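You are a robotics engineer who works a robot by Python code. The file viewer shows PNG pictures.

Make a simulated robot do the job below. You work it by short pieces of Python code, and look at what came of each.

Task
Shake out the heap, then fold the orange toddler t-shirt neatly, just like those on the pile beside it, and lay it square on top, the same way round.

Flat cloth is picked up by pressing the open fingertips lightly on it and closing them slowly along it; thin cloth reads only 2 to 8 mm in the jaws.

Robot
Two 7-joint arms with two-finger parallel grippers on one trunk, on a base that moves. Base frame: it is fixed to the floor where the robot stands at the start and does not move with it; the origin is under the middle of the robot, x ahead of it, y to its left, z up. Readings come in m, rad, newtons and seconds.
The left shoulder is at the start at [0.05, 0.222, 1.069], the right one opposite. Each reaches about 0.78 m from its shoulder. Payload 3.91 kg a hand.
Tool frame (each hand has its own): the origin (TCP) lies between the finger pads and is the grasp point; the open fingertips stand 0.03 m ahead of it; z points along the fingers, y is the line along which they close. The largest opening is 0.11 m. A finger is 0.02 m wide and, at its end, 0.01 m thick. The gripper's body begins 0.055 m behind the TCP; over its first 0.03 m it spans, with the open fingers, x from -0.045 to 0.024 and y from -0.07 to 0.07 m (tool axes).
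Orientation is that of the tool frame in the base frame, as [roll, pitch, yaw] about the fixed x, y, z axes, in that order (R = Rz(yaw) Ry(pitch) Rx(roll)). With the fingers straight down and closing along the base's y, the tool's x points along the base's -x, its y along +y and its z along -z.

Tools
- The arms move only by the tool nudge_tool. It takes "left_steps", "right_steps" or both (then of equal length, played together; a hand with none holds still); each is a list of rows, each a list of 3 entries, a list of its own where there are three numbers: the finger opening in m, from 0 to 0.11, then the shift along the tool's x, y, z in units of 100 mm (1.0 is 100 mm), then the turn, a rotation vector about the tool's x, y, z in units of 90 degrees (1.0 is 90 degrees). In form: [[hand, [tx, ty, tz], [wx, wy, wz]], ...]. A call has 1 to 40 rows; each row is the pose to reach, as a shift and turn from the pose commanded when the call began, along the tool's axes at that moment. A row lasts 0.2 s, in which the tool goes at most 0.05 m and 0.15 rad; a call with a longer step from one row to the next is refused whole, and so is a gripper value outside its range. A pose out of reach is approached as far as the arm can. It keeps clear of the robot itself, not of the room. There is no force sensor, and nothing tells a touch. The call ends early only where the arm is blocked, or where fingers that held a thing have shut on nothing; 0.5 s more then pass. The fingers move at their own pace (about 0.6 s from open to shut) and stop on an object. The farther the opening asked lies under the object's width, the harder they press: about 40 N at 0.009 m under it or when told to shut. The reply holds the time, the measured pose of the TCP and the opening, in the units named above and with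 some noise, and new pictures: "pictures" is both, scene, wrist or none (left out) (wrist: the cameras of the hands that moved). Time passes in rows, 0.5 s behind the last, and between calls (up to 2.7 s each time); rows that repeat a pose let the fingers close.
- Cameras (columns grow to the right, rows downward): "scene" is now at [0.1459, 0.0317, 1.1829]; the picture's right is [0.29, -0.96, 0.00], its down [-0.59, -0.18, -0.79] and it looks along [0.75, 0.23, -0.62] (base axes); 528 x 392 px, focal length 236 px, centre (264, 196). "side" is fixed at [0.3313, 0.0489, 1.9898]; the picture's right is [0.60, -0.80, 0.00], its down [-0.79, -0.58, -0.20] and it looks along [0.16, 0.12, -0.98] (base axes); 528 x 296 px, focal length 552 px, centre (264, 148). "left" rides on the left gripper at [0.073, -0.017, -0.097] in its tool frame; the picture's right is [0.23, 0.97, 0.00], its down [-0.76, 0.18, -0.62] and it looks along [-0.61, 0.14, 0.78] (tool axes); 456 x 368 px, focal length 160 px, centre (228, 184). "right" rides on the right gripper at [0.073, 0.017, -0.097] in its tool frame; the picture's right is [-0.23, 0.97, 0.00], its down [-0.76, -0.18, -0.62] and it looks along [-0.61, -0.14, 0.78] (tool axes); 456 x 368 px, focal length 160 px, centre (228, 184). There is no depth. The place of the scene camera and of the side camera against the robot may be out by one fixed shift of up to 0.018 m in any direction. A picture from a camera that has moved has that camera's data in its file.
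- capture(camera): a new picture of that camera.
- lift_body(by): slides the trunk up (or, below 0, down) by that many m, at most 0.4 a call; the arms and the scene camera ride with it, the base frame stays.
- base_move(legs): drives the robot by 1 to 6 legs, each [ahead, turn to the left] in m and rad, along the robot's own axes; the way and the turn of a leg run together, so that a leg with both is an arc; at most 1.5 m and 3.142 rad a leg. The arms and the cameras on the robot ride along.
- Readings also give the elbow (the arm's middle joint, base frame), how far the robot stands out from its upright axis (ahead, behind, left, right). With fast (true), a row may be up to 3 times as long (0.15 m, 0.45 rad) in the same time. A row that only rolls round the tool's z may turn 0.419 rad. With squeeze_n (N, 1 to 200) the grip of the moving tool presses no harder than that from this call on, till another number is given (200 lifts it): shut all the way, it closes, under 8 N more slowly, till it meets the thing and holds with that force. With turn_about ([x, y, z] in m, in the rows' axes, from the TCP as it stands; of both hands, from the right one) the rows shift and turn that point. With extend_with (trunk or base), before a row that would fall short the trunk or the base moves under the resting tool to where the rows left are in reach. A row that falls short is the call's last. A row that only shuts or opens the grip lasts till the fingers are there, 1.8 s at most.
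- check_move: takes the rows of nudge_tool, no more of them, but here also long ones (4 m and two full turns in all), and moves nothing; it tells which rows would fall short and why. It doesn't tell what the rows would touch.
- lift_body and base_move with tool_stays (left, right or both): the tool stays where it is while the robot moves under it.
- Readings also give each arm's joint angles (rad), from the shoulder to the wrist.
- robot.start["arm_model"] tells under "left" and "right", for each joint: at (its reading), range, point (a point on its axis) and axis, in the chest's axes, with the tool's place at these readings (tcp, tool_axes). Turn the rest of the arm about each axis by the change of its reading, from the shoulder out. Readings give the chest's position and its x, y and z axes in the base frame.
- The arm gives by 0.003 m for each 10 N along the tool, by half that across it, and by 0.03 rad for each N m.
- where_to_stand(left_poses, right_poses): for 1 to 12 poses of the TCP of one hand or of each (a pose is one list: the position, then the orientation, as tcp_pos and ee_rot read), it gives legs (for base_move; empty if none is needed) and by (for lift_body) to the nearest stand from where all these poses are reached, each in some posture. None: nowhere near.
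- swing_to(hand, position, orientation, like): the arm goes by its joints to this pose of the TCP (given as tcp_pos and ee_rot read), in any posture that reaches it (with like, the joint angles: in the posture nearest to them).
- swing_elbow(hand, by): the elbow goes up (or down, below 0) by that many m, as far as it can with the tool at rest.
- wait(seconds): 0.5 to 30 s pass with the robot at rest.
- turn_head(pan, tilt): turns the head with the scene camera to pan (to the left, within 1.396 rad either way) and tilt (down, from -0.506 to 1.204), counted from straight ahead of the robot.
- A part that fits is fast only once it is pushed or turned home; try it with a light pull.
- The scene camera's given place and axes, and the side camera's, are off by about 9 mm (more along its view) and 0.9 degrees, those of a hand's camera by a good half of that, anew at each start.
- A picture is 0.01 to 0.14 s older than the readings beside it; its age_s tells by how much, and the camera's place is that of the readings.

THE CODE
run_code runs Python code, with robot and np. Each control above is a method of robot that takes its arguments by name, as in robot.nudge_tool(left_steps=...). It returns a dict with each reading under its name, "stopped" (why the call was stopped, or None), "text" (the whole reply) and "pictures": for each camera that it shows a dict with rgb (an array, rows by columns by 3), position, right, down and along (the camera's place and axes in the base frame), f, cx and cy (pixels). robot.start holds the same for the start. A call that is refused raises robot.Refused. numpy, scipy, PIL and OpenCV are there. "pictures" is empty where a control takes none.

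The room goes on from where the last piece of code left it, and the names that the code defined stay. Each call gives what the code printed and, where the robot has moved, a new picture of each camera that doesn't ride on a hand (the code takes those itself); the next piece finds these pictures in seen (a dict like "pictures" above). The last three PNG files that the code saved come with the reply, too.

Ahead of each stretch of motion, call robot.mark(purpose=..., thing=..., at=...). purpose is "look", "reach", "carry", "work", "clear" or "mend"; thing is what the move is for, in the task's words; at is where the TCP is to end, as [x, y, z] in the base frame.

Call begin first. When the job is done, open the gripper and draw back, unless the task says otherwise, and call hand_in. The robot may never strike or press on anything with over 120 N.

Request:
begin()

```text
The code runs in /workdir/runs/start0.
time: 0.0
left_tcp_pos: [0.3655, 0.2879, 1.081]
left_ee_rot: [-3.142, 0.002, -3.14]
left_opening: 0.11
left_joint angles: [-0.309, 2.25, 0.654, 1.869, 2.257, -1.595, 0.637]
left_elbow: [0.125, 0.446, 1.251]
right_tcp_pos: [0.3411, 0.0102, 1.086]
right_ee_rot: [3.138, -0.004, -3.14]
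right_opening: 0.11
right_joint angles: [2.161, 0.234, -1.539, 1.653, -0.979, 1.679, -1.681]
right_elbow: [0.294, -0.272, 1.233]
trunk travel left (down, up): [-0.311, 0.171]
robot x, y, heading: [-0.001, -0.0007, 0.001]
stands out: [0.41, 0.29, 0.52, 0.32]
chest position: [-0.0, 0.0, 1.0691]
chest axes: [[1.0, 0.0, 0.0], [0.0, 1.0, 0.0], [0.0, 0.0, 1.0]]
head pan, tilt: [0.291, 0.663]
at 0 s; pictures: scene, side
```

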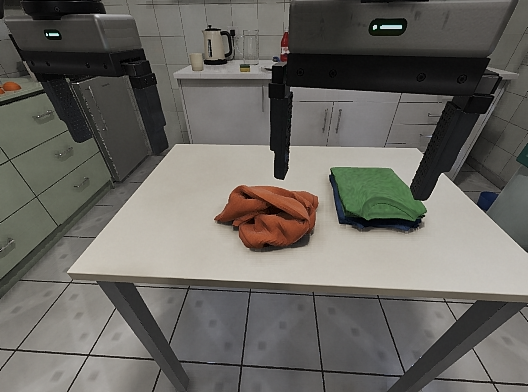

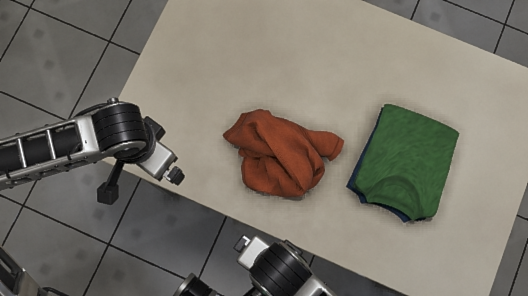

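```python
import numpy as np, cv2
from PIL import Image
print(robot.start.keys())
for k,v in robot.start.items():
    if k not in('pictures','text'): print(k,v)
for c,p in robot.start['pictures'].items():
    print(c,{k:v for k,v in p.items() if k!='rgb'})
def save(p,name,box=None,s=3):
    a=p['rgb'] if isinstance(p,dict) else p
    a=np.asarray(a).astype(np.uint8)
    if box: a=a[box[1]:box[3],box[0]:box[2]]
    a=cv2.resize(a,None,fx=s,fy=s,interpolation=cv2.INTER_CUBIC)
    Image.fromarray(a).save(name)
P=robot.start['pictures']
save(P['side'],'a.png',(200,70,480,250),5)
save(P['scene'],'b.png',(190,140,450,270),5)
```

```text
dict_keys(['stopped', 'text', 'time', 'left_tcp_pos', 'left_ee_rot', 'left_opening', 'left_joint angles', 'left_elbow', 'right_tcp_pos', 'right_ee_rot', 'right_opening', 'right_joint angles', 'right_elbow', 'trunk travel left (down, up)', 'robot x, y, heading', 'stands out', 'chest position', 'chest axes', 'head pan, tilt', 'pictures', 'arm_model'])
stopped None
time 0.0
left_tcp_pos [0.3655, 0.2879, 1.081]
left_ee_rot [-3.142, 0.002, -3.14]
left_opening 0.11
left_joint angles [-0.309, 2.25, 0.654, 1.869, 2.257, -1.595, 0.637]
left_elbow [0.125, 0.446, 1.251]
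right_tcp_pos [0.3411, 0.0102, 1.086]
right_ee_rot [3.138, -0.004, -3.14]
right_opening 0.11
right_joint angles [2.161, 0.234, -1.539, 1.653, -0.979, 1.679, -1.681]
right_elbow [0.294, -0.272, 1.233]
trunk travel left (down, up) [-0.311, 0.171]
robot x, y, heading [-0.001, -0.0007, 0.001]
stands out [0.41, 0.29, 0.52, 0.32]
chest position [-0.0, 0.0, 1.0691]
chest axes [[1.0, 0.0, 0.0], [0.0, 1.0, 0.0], [0.0, 0.0, 1.0]]
head pan, tilt [0.291, 0.663]
arm_model {'left': {'at': [-0.30892, 2.24955, 0.6538, 1.86942, 2.25601, -1.59471, 0.63792], 'range': [[-1.15192, 2.96706], [-0.40143, 2.56563], [-2.56563, 2.56563], [0.03491, 2.51327], [-2.86234, 2.86234], [-2.00713, 2.00713], [-3.00197, 3.00197]], 'point': [[0.05, 0.1578, 0.0], [0.05, 0.2222, 0.0], [0.067, 0.2917, 0.0534], [0.1248, 0.4463, 0.1822], [0.2078, 0.4041, 0.1971], [0.3653, 0.2878, 0.2019], [0.3654, 0.2878, 0.1469]], 'axis': [[0.0, -1.0, 0.0], [0.9527, 0.0, -0.304], [-0.1909, -0.7784, -0.5981], [0.3916, 0.4983, -0.7735], [-0.8041, 0.594, -0.0245], [-0.5942, -0.8043, -0.0008], [-0.0009, -0.0003, 1.0]], 'slides': [False, False, False, False, False, False, False], 'tcp': [0.3655, 0.2879, 0.0119], 'tool_axes': [[-1.0, -0.0016, -0.0009], [-0.0016, 1.0, 0.0003], [0.0009, 0.0003, -1.0]]}, 'right': {'at': [2.16019, 0.23387, -1.53903, 1.65248, -0.97861, 1.67936, -1.6811], 'range': [[-1.15192, 2.96706], [-0.40143, 2.56563], [-2.56563, 2.56563], [0.03491, 2.51327], [-2.86234, 2.86234], [-2.00713, 2.00713], [-3.00197, 3.00197]], 'point': [[0.05, -0.1578, 0.0], [0.05, -0.2222, 0.0], [0.1222, -0.2429, 0.0483], [0.2941, -0.2718, 0.164], [0.3205, -0.1837, 0.1853], [0.3418, 0.0097, 0.2069], [0.3416, 0.0099, 0.1519]], 'axis': [[0.0, -1.0, 0.0], [0.5559, 0.0, -0.8312], [0.8086, -0.2317, 0.5408], [-0.5618, -0.0309, 0.8267], [0.1084, 0.9879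, 0.1106], [-0.9941, 0.1086, 0.0037], [-0.0035, 0.0026, -1.0]], 'slides': [False, False, False, False, False, False, False], 'tcp': [0.3411, 0.0102, 0.0169], 'tool_axes': [[-1.0, -0.0014, 0.0035], [-0.0014, 1.0, 0.0026], [-0.0035, 0.0026, -1.0]]}}
scene {'position': array([0.1459, 0.0317, 1.1829]), 'right': array([ 0.2873, -0.9578,  0.    ]), 'down': array([-0.5898, -0.1769, -0.7879]), 'along': array([ 0.7547,  0.2264, -0.6158]), 'f': 235.9, 'cx': 264.0, 'cy': 196.0, 'age_s': 0.034}
right {'position': array([0.269 , 0.0269, 1.1827]), 'right': array([0.2259, 0.9742, 0.0017]), 'down': array([ 0.764 , -0.1782,  0.6201]), 'along': array([ 0.6044, -0.1388, -0.7845]), 'f': 160.3, 'cx': 228.0, 'cy': 184.0, 'age_s': 0.04}
left {'position': array([0.293 , 0.2706, 1.1776]), 'right': array([-0.2288,  0.9735,  0.    ]), 'down': array([0.7607, 0.1787, 0.624 ]), 'along': array([ 0.6074,  0.1428, -0.7815]), 'f': 160.3, 'cx': 228.0, 'cy': 184.0, 'age_s': 0.042}
side {'position': array([0.3313, 0.0489, 1.9898]), 'right': array([ 0.5953, -0.8035,  0.    ]), 'down': array([-0.7866, -0.5828, -0.2039]), 'along': array([ 0.1639,  0.1214, -0.979 ]), 'f': 552.3, 'cx': 264.0, 'cy': 148.0, 'age_s': 0.036}
at 0 s; pictures: a.png, b.png
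```

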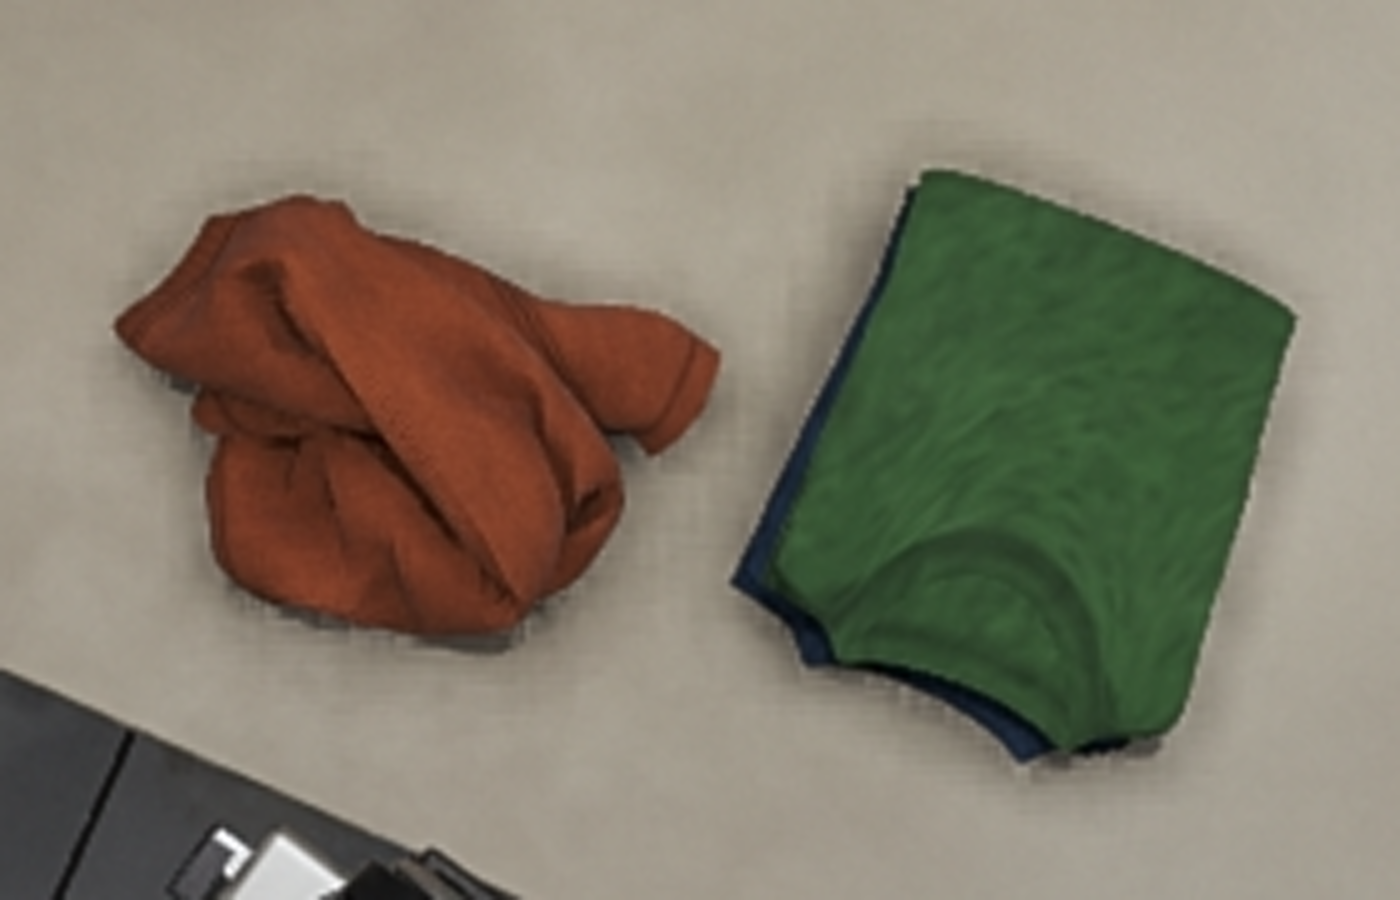

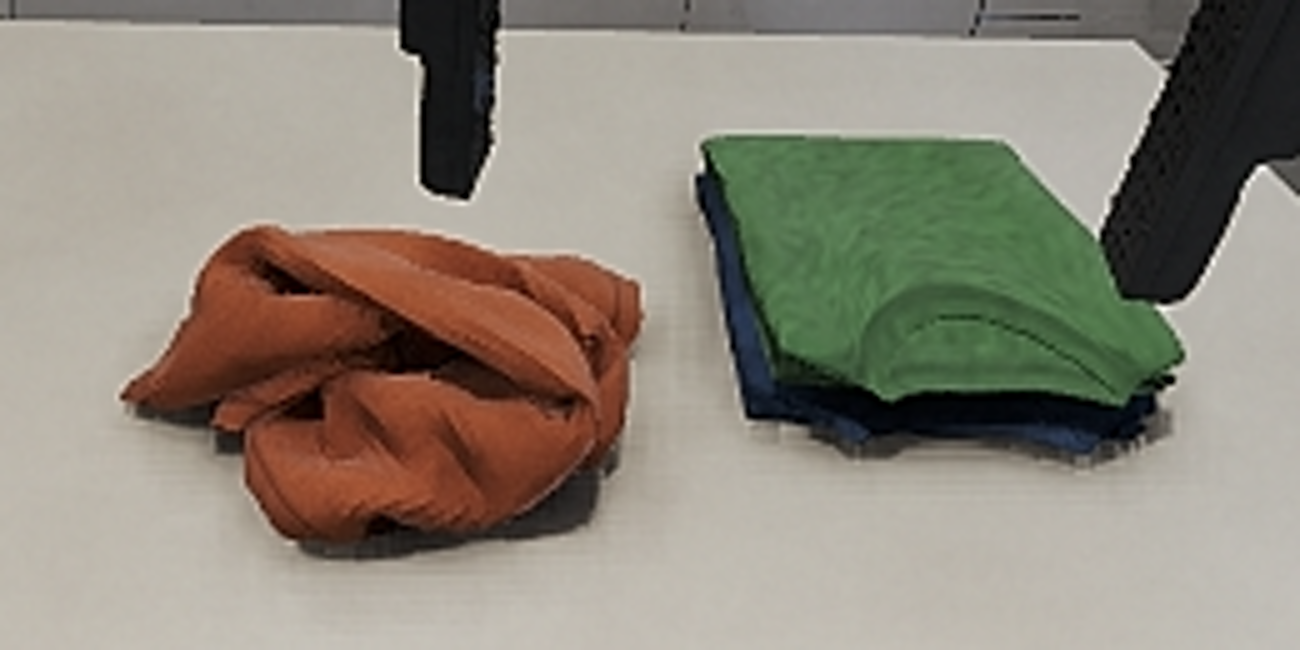

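```python
save(P['left'],'a.png',None,3)
save(P['right'],'b.png',None,3)
save(P['scene'],'c.png',None,3)
```

```text
at 0 s; pictures: a.png, b.png, c.png
```

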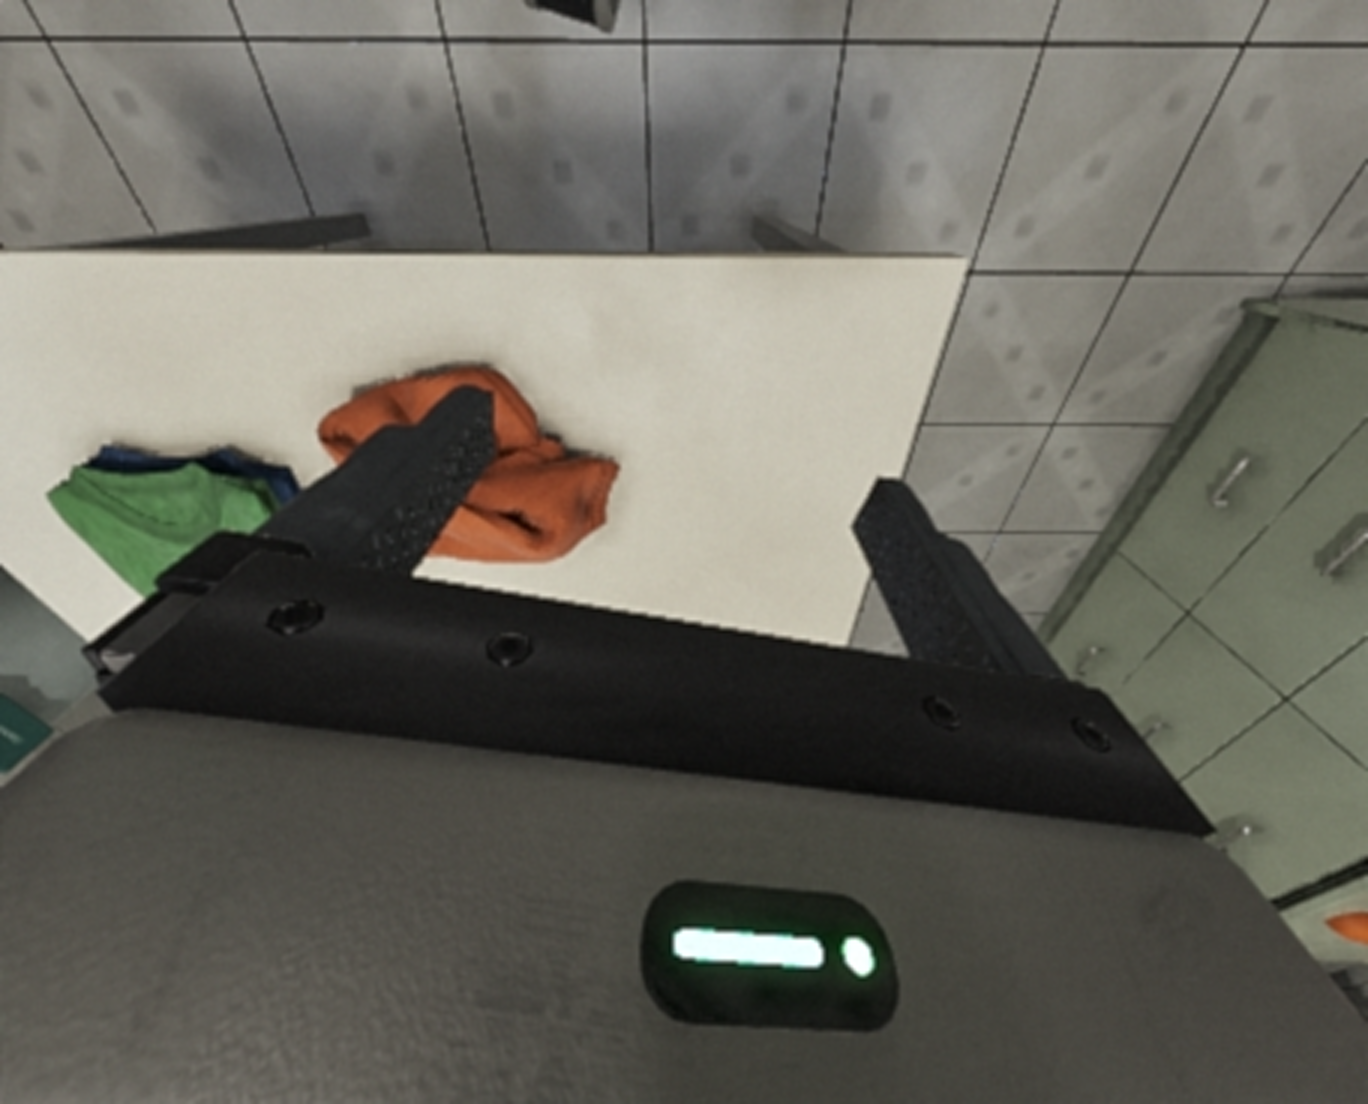

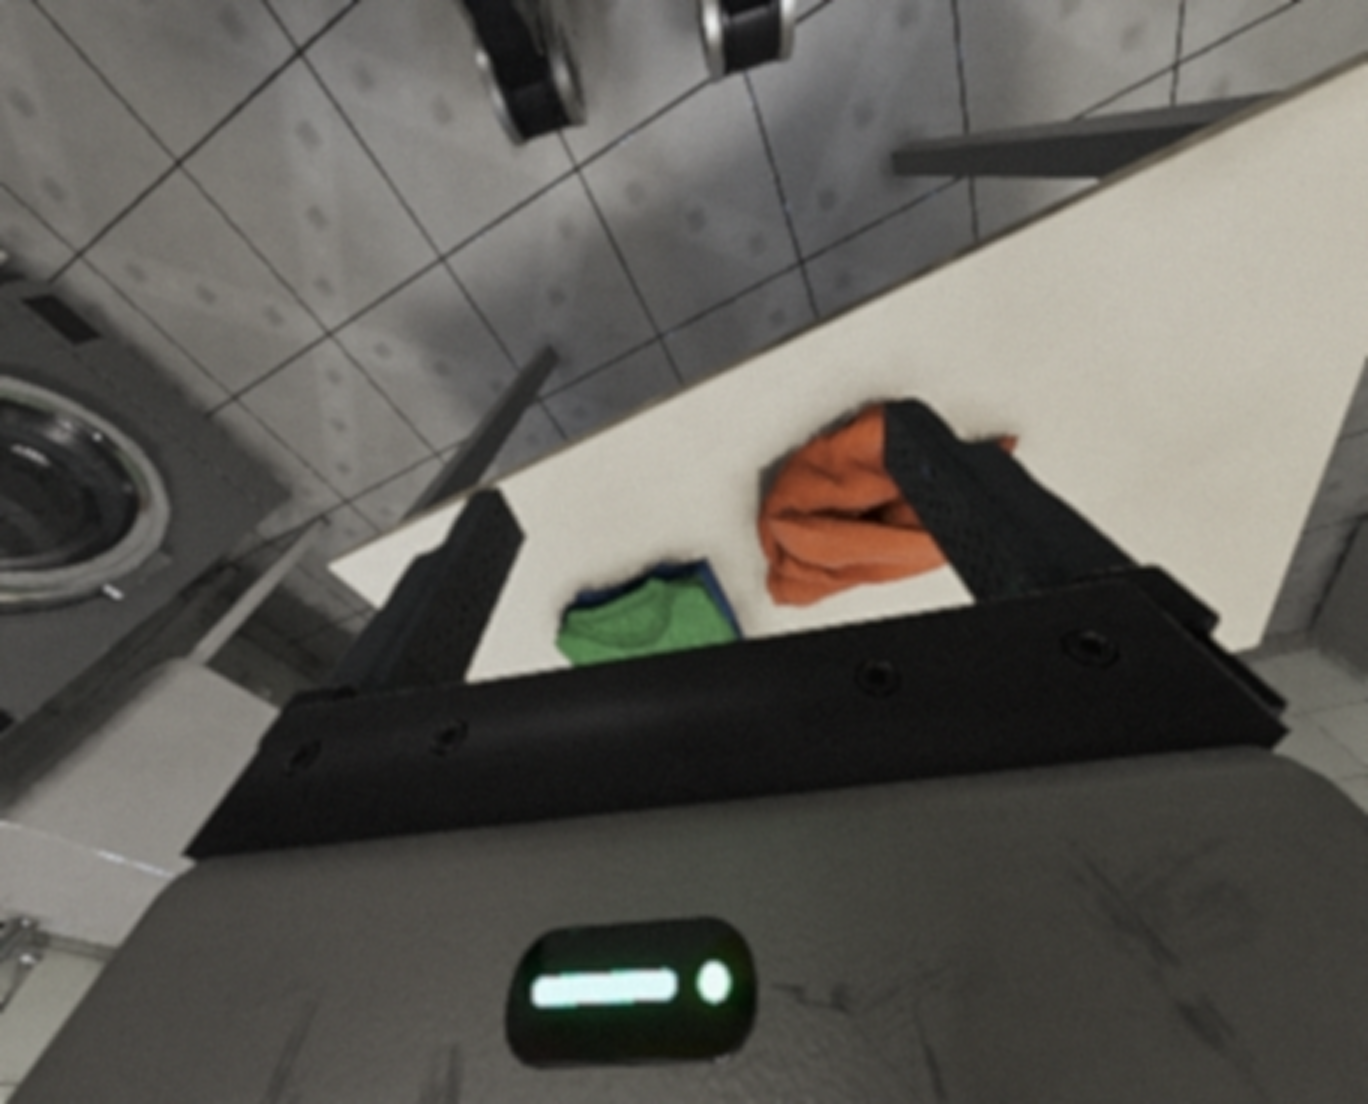

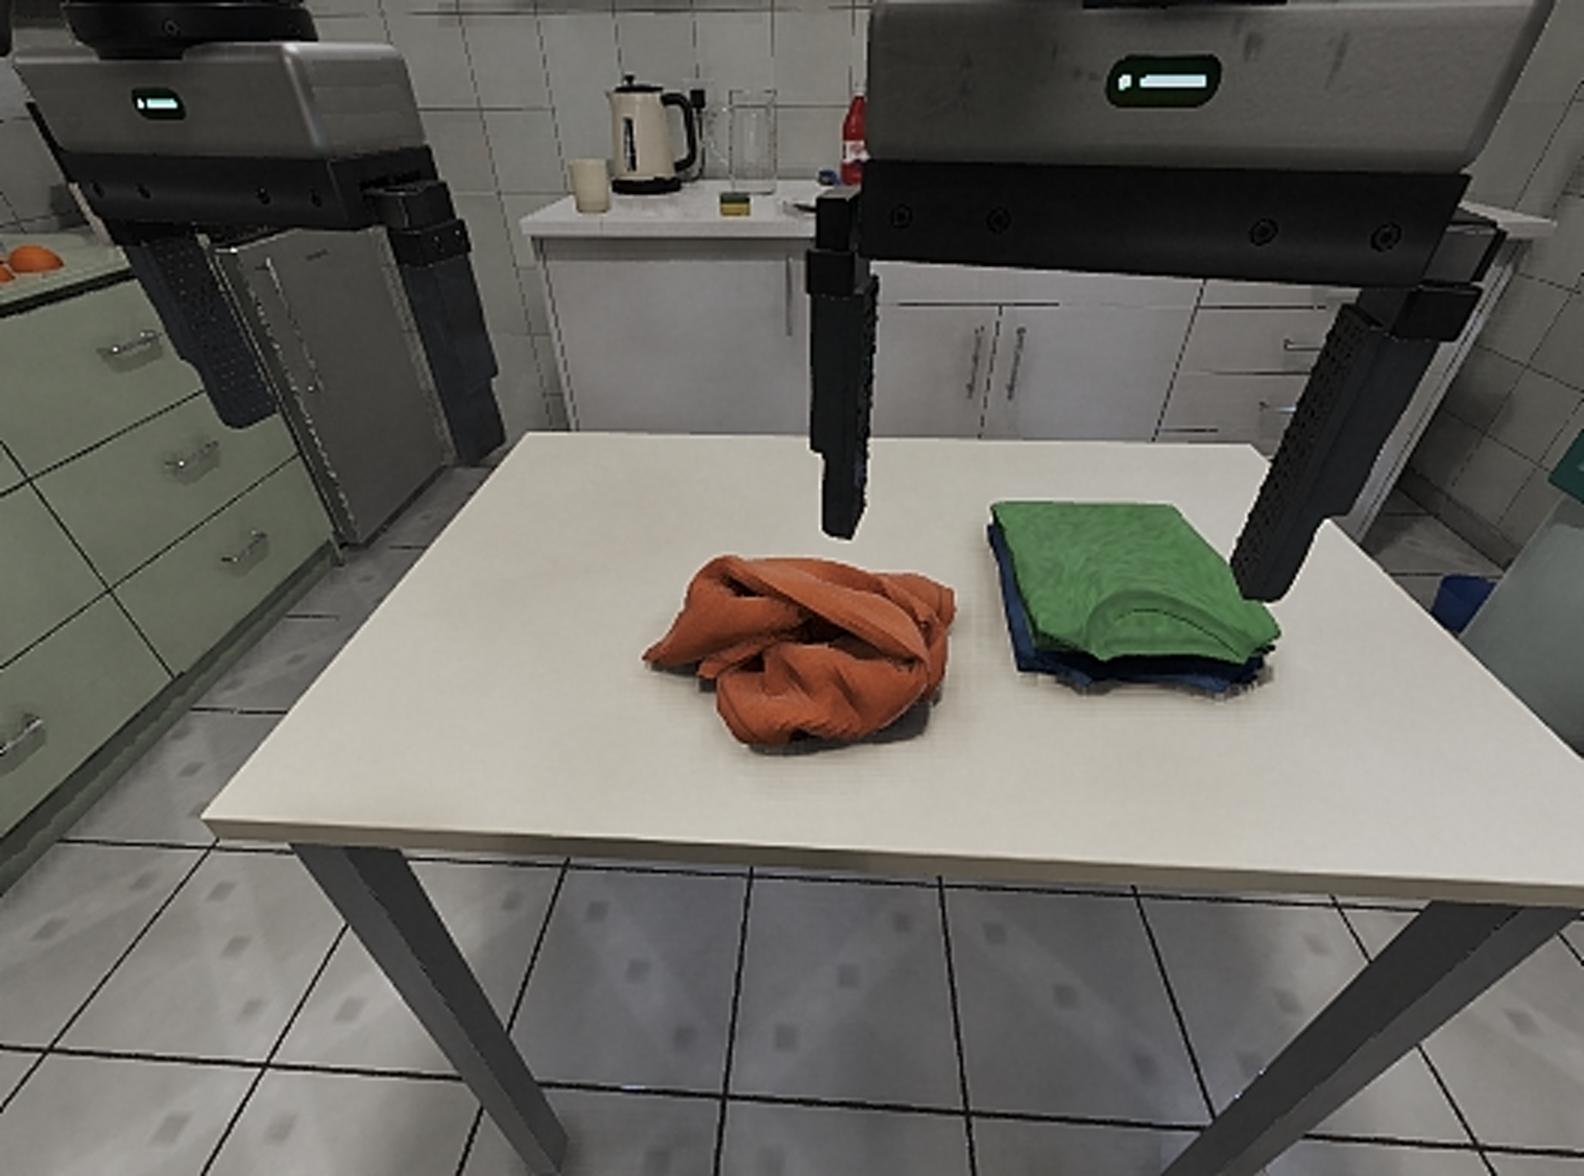

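```python
def ray(p,u,v):
    d=np.array(p['along'])+np.array(p['right'])*(u-p['cx'])/p['f']+np.array(p['down'])*(v-p['cy'])/p['f']
    return np.array(p['position']),d/np.linalg.norm(d)
def onz(p,u,v,z):
    o,d=ray(p,u,v); return o+d*(z-o[2])/d[2]
def tri(*obs):
    A=np.zeros((3,3));b=np.zeros(3);R=[]
    for p,u,v in obs:
        o,d=ray(p,u,v);M=np.eye(3)-np.outer(d,d);A+=M;b+=M@o;R.append((o,M))
    x=np.linalg.solve(A,b)
    return x.round(4),[round(float(np.linalg.norm(M@(x-o))),4) for o,M in R]
def proj(p,X):
    d=np.array(X)-p['position'];z=d@p['along']
    return np.array([p['cx']+p['f']*(d@p['right'])/z,p['cy']+p['f']*(d@p['down'])/z])
S,T,L,R_=P['scene'],P['side'],P['left'],P['right']
print('table near-left',tri((S,203/3,820/3),(L,966/3,257/3)))
print('sleeve tip left',tri((S,190+123/5,140+398/5),(T,200+115/5,70+327/5),(L,619/3,463/3),(R_,1017/3,438/3)))
print('green far-left',tri((S,190+703/5,140+140/5),(T,200+922/5,70+173/5)))
print('green far-right',tri((S,190+1005/5,140+143/5),(T,200+1297/5,70+317/5)))
print('green collar L',tri((S,190+888/5,140+401/5),(T,200+838/5,70+660/5),(L,195/3,463/3),(R_,652/3,578/3)))
print('green collar R',tri((S,190+1125/5,140+404/5),(T,200+1068/5,70+750/5),(L,75/3,466/3)))
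print('blue near-left',tri((S,190+748/5,140+417/5),(T,200+732/5,70+582/5),(L,291/3,466/3),(R_,706/3,560/3)))
for z in (0.72,0.75,0.78):
    print(z,'scene',[onz(S,u/3,v/3,z).round(3) for u,v in [(203,820),(527,433),(1250,445),(1584,885)]])
    print(z,'left',[onz(L,u/3,v/3,z).round(3) for u,v in [(966,257),(0,252)]])
    print(z,'right',[onz(R_,u/3,v/3,z).round(3) for u,v in [(328,566),(1368,60)]])
save(T,'a.png',None,3)
```

```text
table near-left (array([0.295 , 0.4776, 0.779 ]), [0.0003, 0.0003])
sleeve tip left (array([0.5042, 0.269 , 0.7961]), [0.0082, 0.0182, 0.0077, 0.0057])
green far-left (array([0.7594, 0.0277, 0.8294]), [0.0116, 0.0116])
green far-right (array([ 0.7982, -0.1365,  0.834 ]), [0.0106, 0.0106])
green collar L (array([ 0.5586, -0.0652,  0.836 ]), [0.0097, 0.0146, 0.001, 0.0061])
green collar R (array([ 0.5834, -0.1586,  0.8363]), [0.0109, 0.0104, 0.0006])
blue near-left (array([ 0.5664, -0.0133,  0.8075]), [0.0104, 0.0157, 0.0005, 0.0084])
0.72 scene [array([0.317, 0.543, 0.72 ]), array([0.957, 0.683, 0.72 ]), array([ 1.22 , -0.331,  0.72 ]), array([ 0.551, -0.418,  0.72 ])]
0.72 left [array([0.296, 0.508, 0.72 ]), array([ 0.472, -0.258,  0.72 ])]
0.72 right [array([ 0.546, -0.495,  0.72 ]), array([0.316, 0.494, 0.72 ])]
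0.75 scene [array([0.305, 0.51 , 0.75 ]), array([0.904, 0.641, 0.75 ]), array([ 1.151, -0.307,  0.75 ]), array([ 0.525, -0.389,  0.75 ])]
0.75 left [array([0.295, 0.492, 0.75 ]), array([ 0.46 , -0.224,  0.75 ])]
0.75 right [array([ 0.528, -0.461,  0.75 ]), array([0.313, 0.463, 0.75 ])]
0.78 scene [array([0.294, 0.477, 0.78 ]), array([0.852, 0.599, 0.78 ]), array([ 1.081, -0.284,  0.78 ]), array([ 0.499, -0.36 ,  0.78 ])]
0.78 left [array([0.295, 0.477, 0.78 ]), array([ 0.449, -0.189,  0.78 ])]
0.78 right [array([ 0.51 , -0.427,  0.78 ]), array([0.31 , 0.433, 0.78 ])]
at 0 s; pictures: a.png
```

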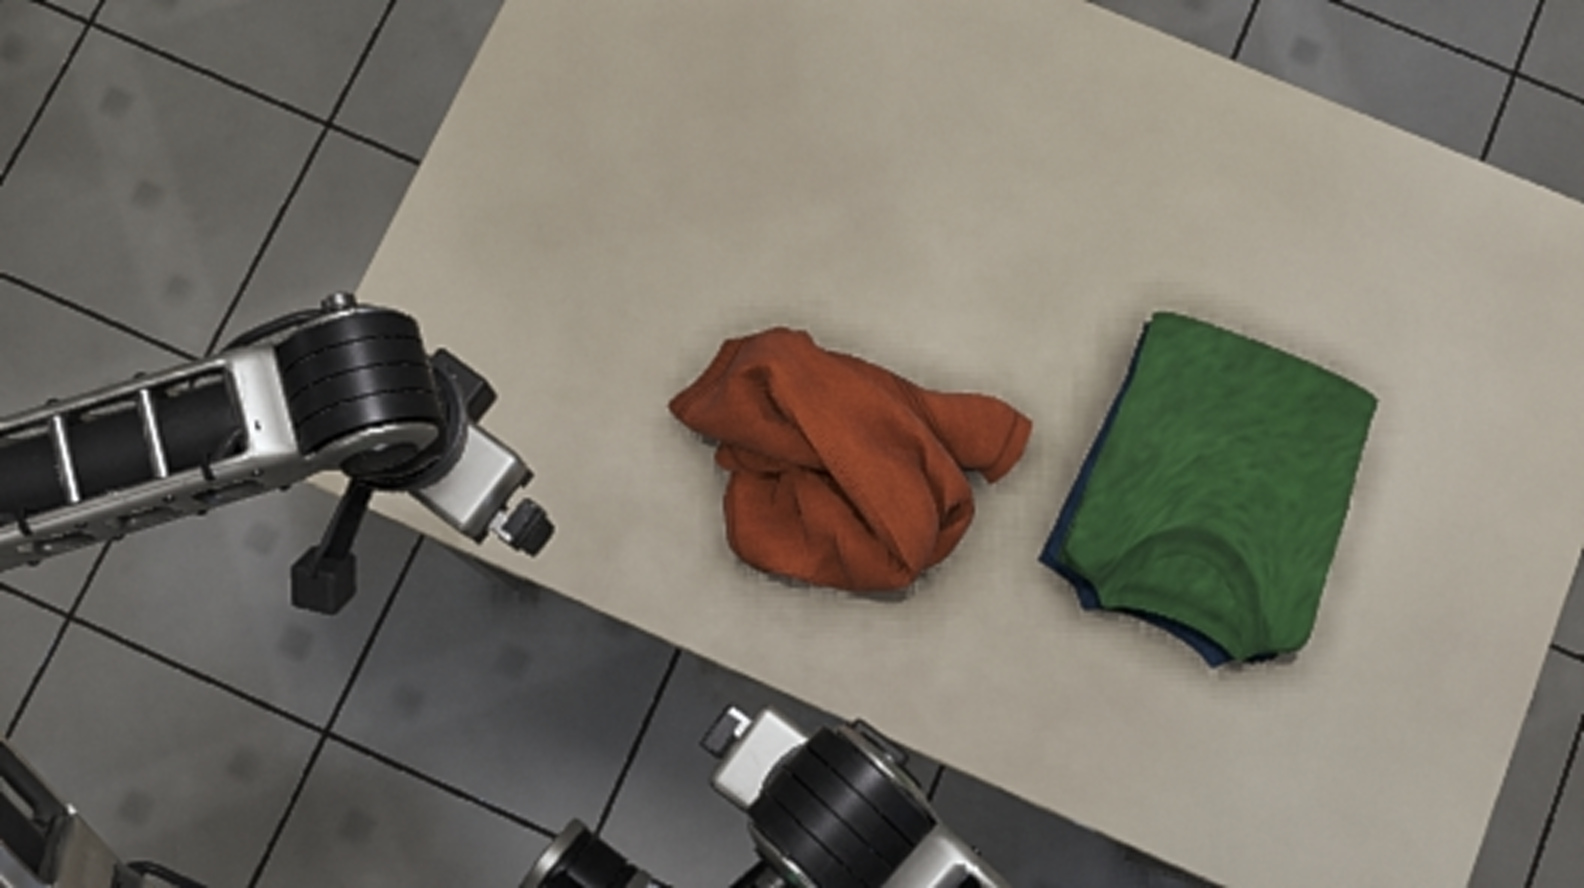

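```python
import datetime,time
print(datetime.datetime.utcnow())
def cap(c,n=1):
    ims=[]
    for i in range(n):
        r=robot.capture(camera=c); p=r['pictures'][c]; ims.append(np.asarray(p['rgb']).astype(float))
    p=dict(p); p['rgb']=np.mean(ims,0); return p
t0=time.time()
r=robot.capture(camera='side'); print(r['text'], time.time()-t0)
T0=cap('side',4); S0=cap('scene',4)
def enh(a,g=0.7,gain=1.0):
    return np.clip(255*gain*(np.asarray(a)/255.)**g,0,255)
def save(p,name,box=None,s=3,g=1.0,gain=1.0):
    a=p['rgb'] if isinstance(p,dict) else p
    a=np.asarray(a).astype(np.float32)
    if box: a=a[box[1]:box[3],box[0]:box[2]]
    a=cv2.resize(a,None,fx=s,fy=s,interpolation=cv2.INTER_LANCZOS4)
    a=enh(np.clip(a,0,255),g,gain)
    Image.fromarray(a.astype(np.uint8)).save(name)
save(T0,'a.png',(212,98,352,208),9,0.75,1.2)
save(S0,'b.png',(205,175,330,260),10,0.75,1.1)
save(P['left'],'c.png',(95,110,215,195),10,0.8,1.0)
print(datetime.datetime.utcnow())
```

```text
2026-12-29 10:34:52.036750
taken 0.2662546634674072
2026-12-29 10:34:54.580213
at 0 s; pictures: a.png, b.png, c.png
```

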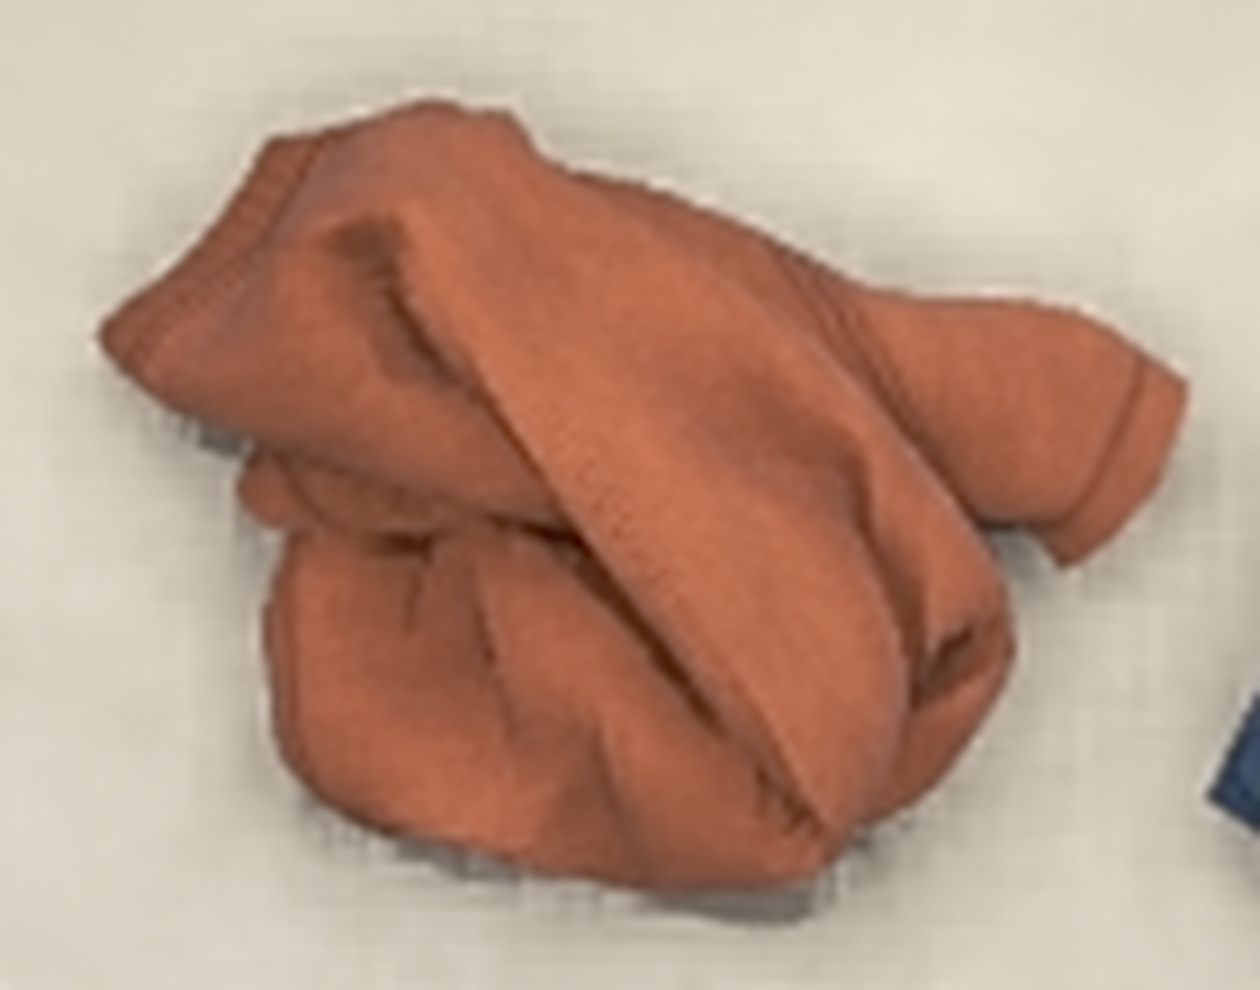

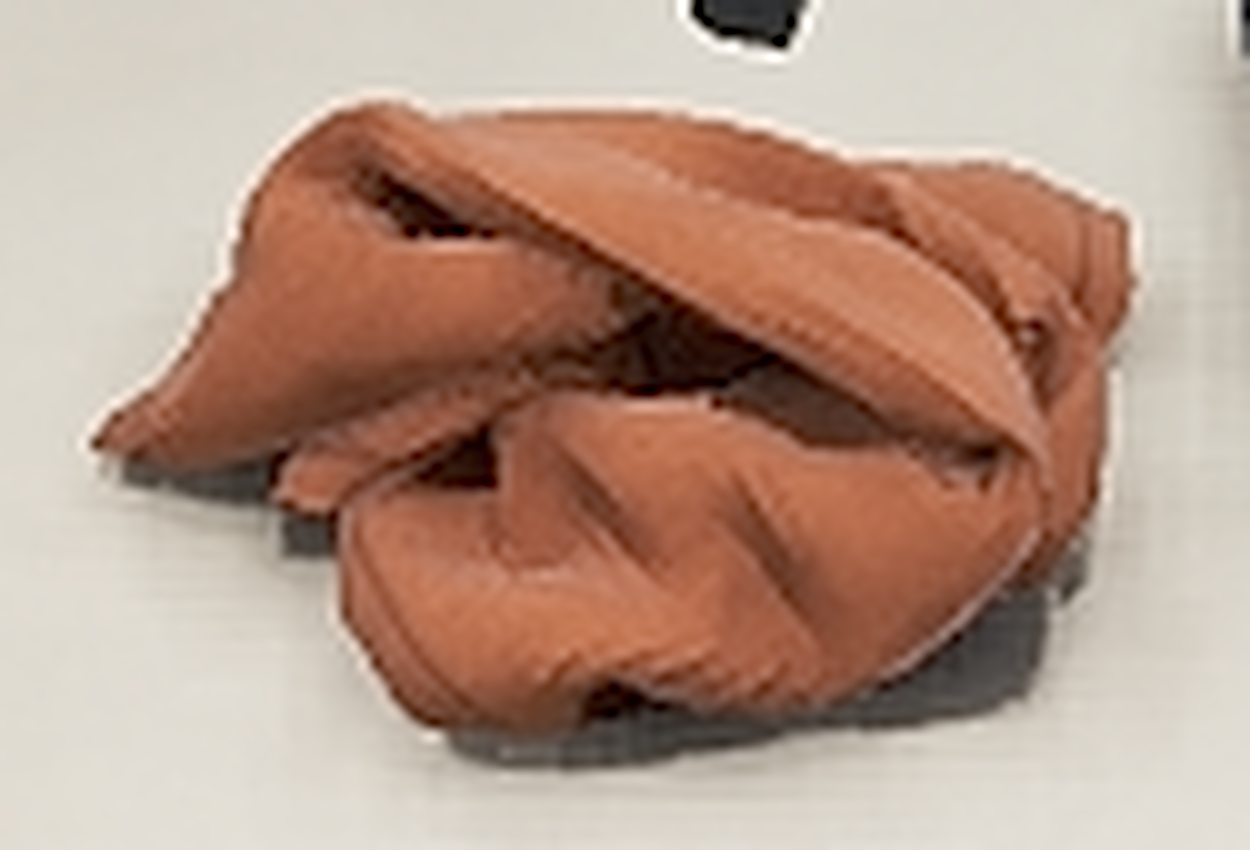

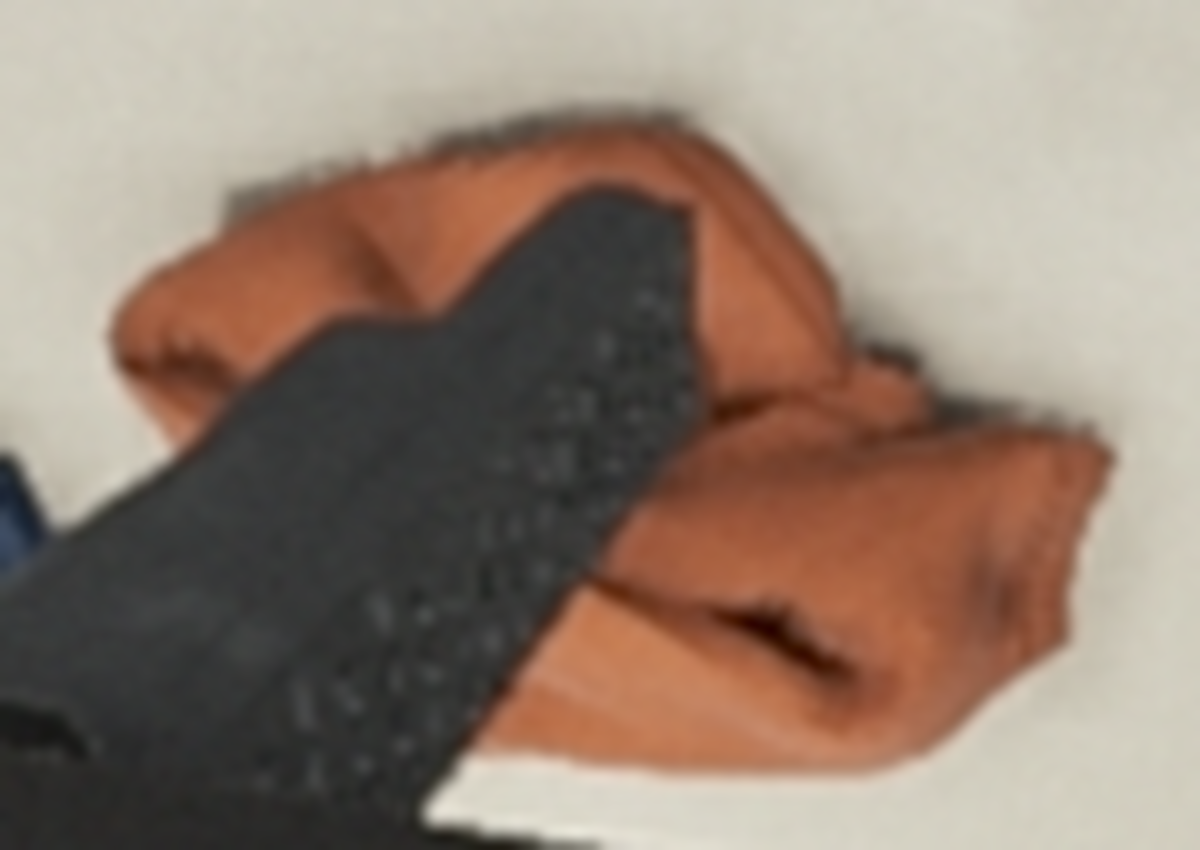

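```python
for u,v in [(515,140),(582,122),(725,75),(790,58)]:
    print([onz(R_,u/3,v/3,z).round(3) for z in (0.0,0.1,0.2,0.5)])
print([onz(L,610/3,28/3,z).round(3) for z in (0.0,0.1,0.2,0.5)])
save(R_,'a.png',(120,0,300,80),7,0.6)
save(T0,'b.png',(0,150,400,296),4,0.6)
import inspect
print([m for m in dir(robot) if not m.startswith('_')])
```

```text
[array([ 0.153, -0.268,  0.   ]), array([ 0.162, -0.243,  0.1  ]), array([ 0.172, -0.218,  0.2  ]), array([ 0.202, -0.143,  0.5  ])]
[array([ 0.157, -0.137,  0.   ]), array([ 0.167, -0.124,  0.1  ]), array([ 0.176, -0.11 ,  0.2  ]), array([ 0.204, -0.068,  0.5  ])]
[array([0.156, 0.129, 0.   ]), array([0.165, 0.121, 0.1  ]), array([0.175, 0.112, 0.2  ]), array([0.204, 0.086, 0.5  ])]
[array([0.16 , 0.242, 0.   ]), array([0.169, 0.224, 0.1  ]), array([0.179, 0.206, 0.2  ]), array([0.206, 0.151, 0.5  ])]
[array([0.143, 0.108, 0.   ]), array([0.156, 0.122, 0.1  ]), array([0.168, 0.136, 0.2  ]), array([0.207, 0.177, 0.5  ])]
['Refused', 'start']
at 0 s; pictures: a.png, b.png
```

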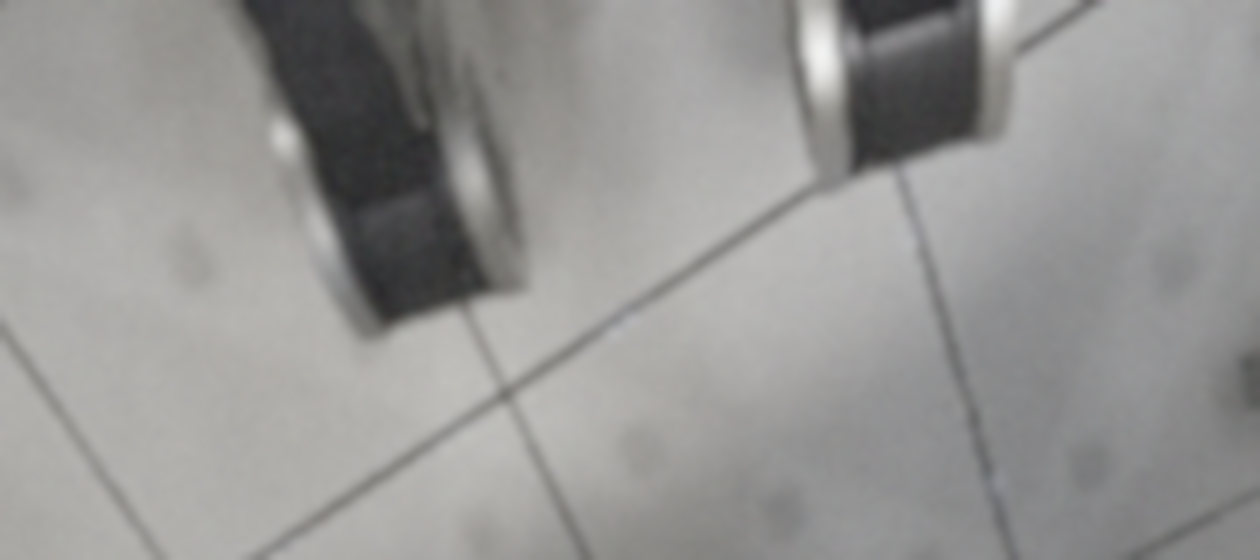

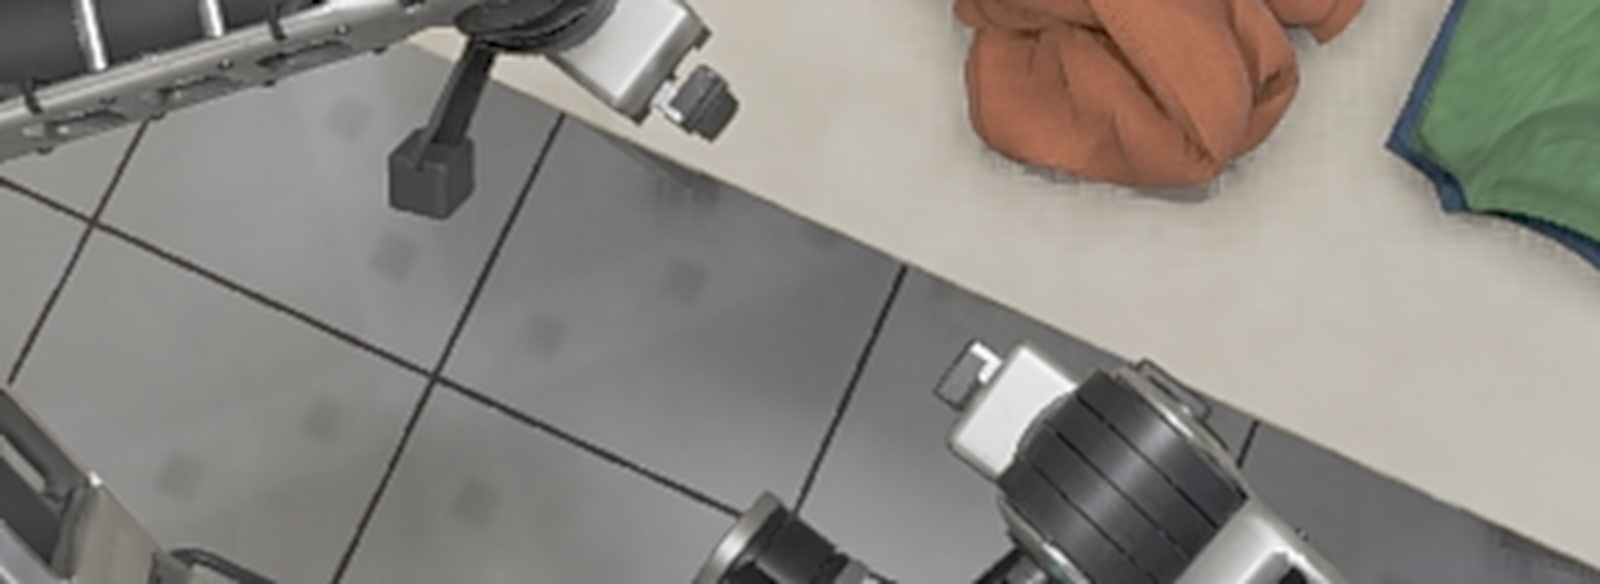

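```python
from scipy.spatial.transform import Rotation as Rot, Slerp
from scipy.optimize import least_squares
AM=robot.start['arm_model']
def rodr(a,t):
    K=np.array([[0,-a[2],a[1]],[a[2],0,-a[0]],[-a[1],a[0],0]]);return np.eye(3)+np.sin(t)*K+(1-np.cos(t))*K@K
def fk(h,q,full=False):
    m=AM[h];R=np.eye(3);t=np.zeros(3);pts=[]
    for i in range(7):
        a=np.array(m['axis'][i]);a/=np.linalg.norm(a);p=np.array(m['point'][i])
        pts.append(R@p+t)
        Ri=rodr(a,q[i]-m['at'][i]);t=t+R@(p-Ri@p);R=R@Ri
    P_=R@np.array(m['tcp'])+t;Rt=R@np.array(m['tool_axes']).T
    return (P_,Rt,np.array(pts)) if full else (P_,Rt)
for h in('left','right'):
    m=AM[h];pp=np.array(m['point']);print(h,np.linalg.norm(pp[3]-pp[1]),np.linalg.norm(pp[5]-pp[3]),np.linalg.norm(np.array(m['tcp'])-pp[5]))
    print(fk(h,m['at'])[1].round(3))
    print(fk(h,np.zeros(7),True))
def ik(h,p,R,q0=None,n=6,seed=0):
    m=AM[h];lo,hi=np.array(m['range']).T;rs=np.random.RandomState(seed);best=None
    for k in range(n):
        s=np.clip(np.array(q0 if q0 is not None else m['at']),lo+1e-3,hi-1e-3) if k==0 else lo+(hi-lo)*rs.uniform(.15,.85,7)
        def f(q):
            a,b=fk(h,q);return np.r_[a-p,0.2*Rot.from_matrix(b@R.T).as_rotvec(),0.0005*(q-s)]
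        r=least_squares(f,s,bounds=(lo,hi));e=np.linalg.norm(r.fun[:6])
        if best is None or e<best[0]:best=(e,r.x)
        if e<0.002:break
    return best
def tool(zdir,ydir):
    z=np.array(zdir,float);z/=np.linalg.norm(z);y=np.array(ydir,float);y-=z*(y@z);y/=np.linalg.norm(y);return np.c_[np.cross(y,z),y,z]
# reach map for right hand, fingers down, chest frame, z=0.81-1.069
for tilt in (0,0.5):
  print('tilt',tilt)
  for x in (0.27,0.35,0.45,0.55,0.62,0.68):
    print(x,[round(ik('right',np.array([x,y,-0.26]),tool([np.sin(tilt),0,-np.cos(tilt)],[0,1,0]),n=2)[0],3) for y in (-0.4,-0.25,-0.1,0.05,0.15,0.25)])
```

```text
left 0.2983499455337641 0.2887050224710336 0.1900001315789018
[[-1.    -0.002  0.001]
 [-0.002  1.     0.   ]
 [-0.001  0.    -1.   ]]
(array([ 0.05013827,  0.22229584, -0.77569756]), array([[-1.00000168e+00, -2.29468319e-05,  4.05341956e-05],
       [-2.32188859e-05,  1.00000132e+00, -5.25232136e-05],
       [-4.00530264e-05, -5.10841904e-05, -1.00000045e+00]]), array([[ 0.05      ,  0.1578    ,  0.        ],
       [ 0.05      ,  0.2222    ,  0.        ],
       [ 0.04996587,  0.22218587, -0.08927939],
       [ 0.06998181,  0.22213663, -0.29767996],
       [ 0.05008338,  0.2221849 , -0.38985317],
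       [ 0.05010155,  0.22222955, -0.58569744],
       [ 0.0501542 ,  0.2222434 , -0.6406975 ]]))
right 0.29822972688851795 0.2887177687638916 0.19000194735844156
[[-1.    -0.001 -0.004]
 [-0.001  1.     0.003]
 [ 0.004  0.003 -1.   ]]
(array([ 0.04985981, -0.22223555, -0.77558346]), array([[-1.00000710e+00,  9.39612951e-05, -3.48139388e-06],
       [ 1.03062432e-04,  1.00000435e+00, -1.24211315e-04],
       [ 7.10854956e-06, -1.29110956e-04, -1.00000950e+00]]), array([[ 0.05      , -0.1578    ,  0.        ],
       [ 0.05      , -0.2222    ,  0.        ],
       [ 0.05001803, -0.22220578, -0.08929849],
       [ 0.06994356, -0.22217264, -0.29756342],
       [ 0.04990464, -0.22222628, -0.38981687],
       [ 0.0499439 , -0.22214735, -0.58558153],
       [ 0.04988786, -0.22216782, -0.64058222]]))
tilt 0
0.27 [np.float64(0.0), np.float64(0.0), np.float64(0.0), np.float64(0.0), np.float64(0.0), np.float64(0.037)]
0.35 [np.float64(0.0), np.float64(0.0), np.float64(0.0), np.float64(0.0), np.float64(0.0), np.float64(0.037)]
0.45 [np.float64(0.0), np.float64(0.0), np.float64(0.0), np.float64(0.0), np.float64(0.0), np.float64(0.056)]
0.55 [np.float64(0.0), np.float64(0.0), np.float64(0.0), np.float64(0.0), np.float64(0.035), np.float64(0.092)]
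0.62 [np.float64(0.03), np.float64(0.0), np.float64(0.0), np.float64(0.035), np.float64(0.074), np.float64(0.125)]
0.68 [np.float64(0.064), np.float64(0.036), np.float64(0.043), np.float64(0.076), np.float64(0.111), np.float64(0.158)]
tilt 0.5
0.27 [np.float64(0.0), np.float64(0.051), np.float64(0.015), np.float64(0.0), np.float64(0.0), np.float64(0.048)]
0.35 [np.float64(0.0), np.float64(0.0), np.float64(0.0), np.float64(0.0), np.float64(0.0), np.float64(0.037)]
0.45 [np.float64(0.0), np.float64(0.0), np.float64(0.0), np.float64(0.0), np.float64(0.0), np.float64(0.039)]
0.55 [np.float64(0.0), np.float64(0.0), np.float64(0.0), np.float64(0.0), np.float64(0.0), np.float64(0.062)]
0.62 [np.float64(0.0), np.float64(0.0), np.float64(0.0), np.float64(0.0), np.float64(0.028), np.float64(0.089)]
0.68 [np.float64(0.0), np.float64(0.0), np.float64(0.0), np.float64(0.019), np.float64(0.062), np.float64(0.119)]
at 0 s; pictures: none, as the robot has not moved
```

```python
robot.mark(purpose='look',thing='table edge and own base',at=[0.3655,0.2879,1.081])
r=robot.turn_head(pan=0.0,tilt=1.0)
print(r['text'])
S1=cap('scene',3)
print({k:v for k,v in S1.items() if k!='rgb'})
save(S1,'a.png',None,3,0.8)
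```

```text
time: 1.2
left_tcp_pos: [0.3655, 0.2879, 1.081]
left_ee_rot: [-3.142, 0.002, -3.14]
left_opening: 0.11
left_joint angles: [-0.309, 2.25, 0.654, 1.869, 2.257, -1.595, 0.637]
left_elbow: [0.125, 0.446, 1.251]
right_tcp_pos: [0.3411, 0.0102, 1.086]
right_ee_rot: [3.14, -0.004, -3.14]
right_opening: 0.11
right_joint angles: [2.161, 0.234, -1.539, 1.653, -0.979, 1.679, -1.681]
right_elbow: [0.294, -0.272, 1.233]
trunk travel left (down, up): [-0.311, 0.171]
robot x, y, heading: [-0.001, -0.0007, 0.001]
stands out: [0.41, 0.29, 0.52, 0.32]
chest position: [-0.0, 0.0, 1.0691]
chest axes: [[1.0, 0.0, 0.0], [0.0, 1.0, 0.0], [0.0, 0.0, 1.0]]
head pan, tilt: [0.0, 0.998]
{'position': array([0.1264, 0.    , 1.1497]), 'right': array([ 4.e-04, -1.e+00,  0.e+00]), 'down': array([-8.404e-01, -4.000e-04, -5.420e-01]), 'along': array([ 5.420e-01,  2.000e-04, -8.404e-01]), 'f': 235.9, 'cx': 264.0, 'cy': 196.0, 'age_s': 0.053}
at 1 s; pictures: scene, side, a.png
```

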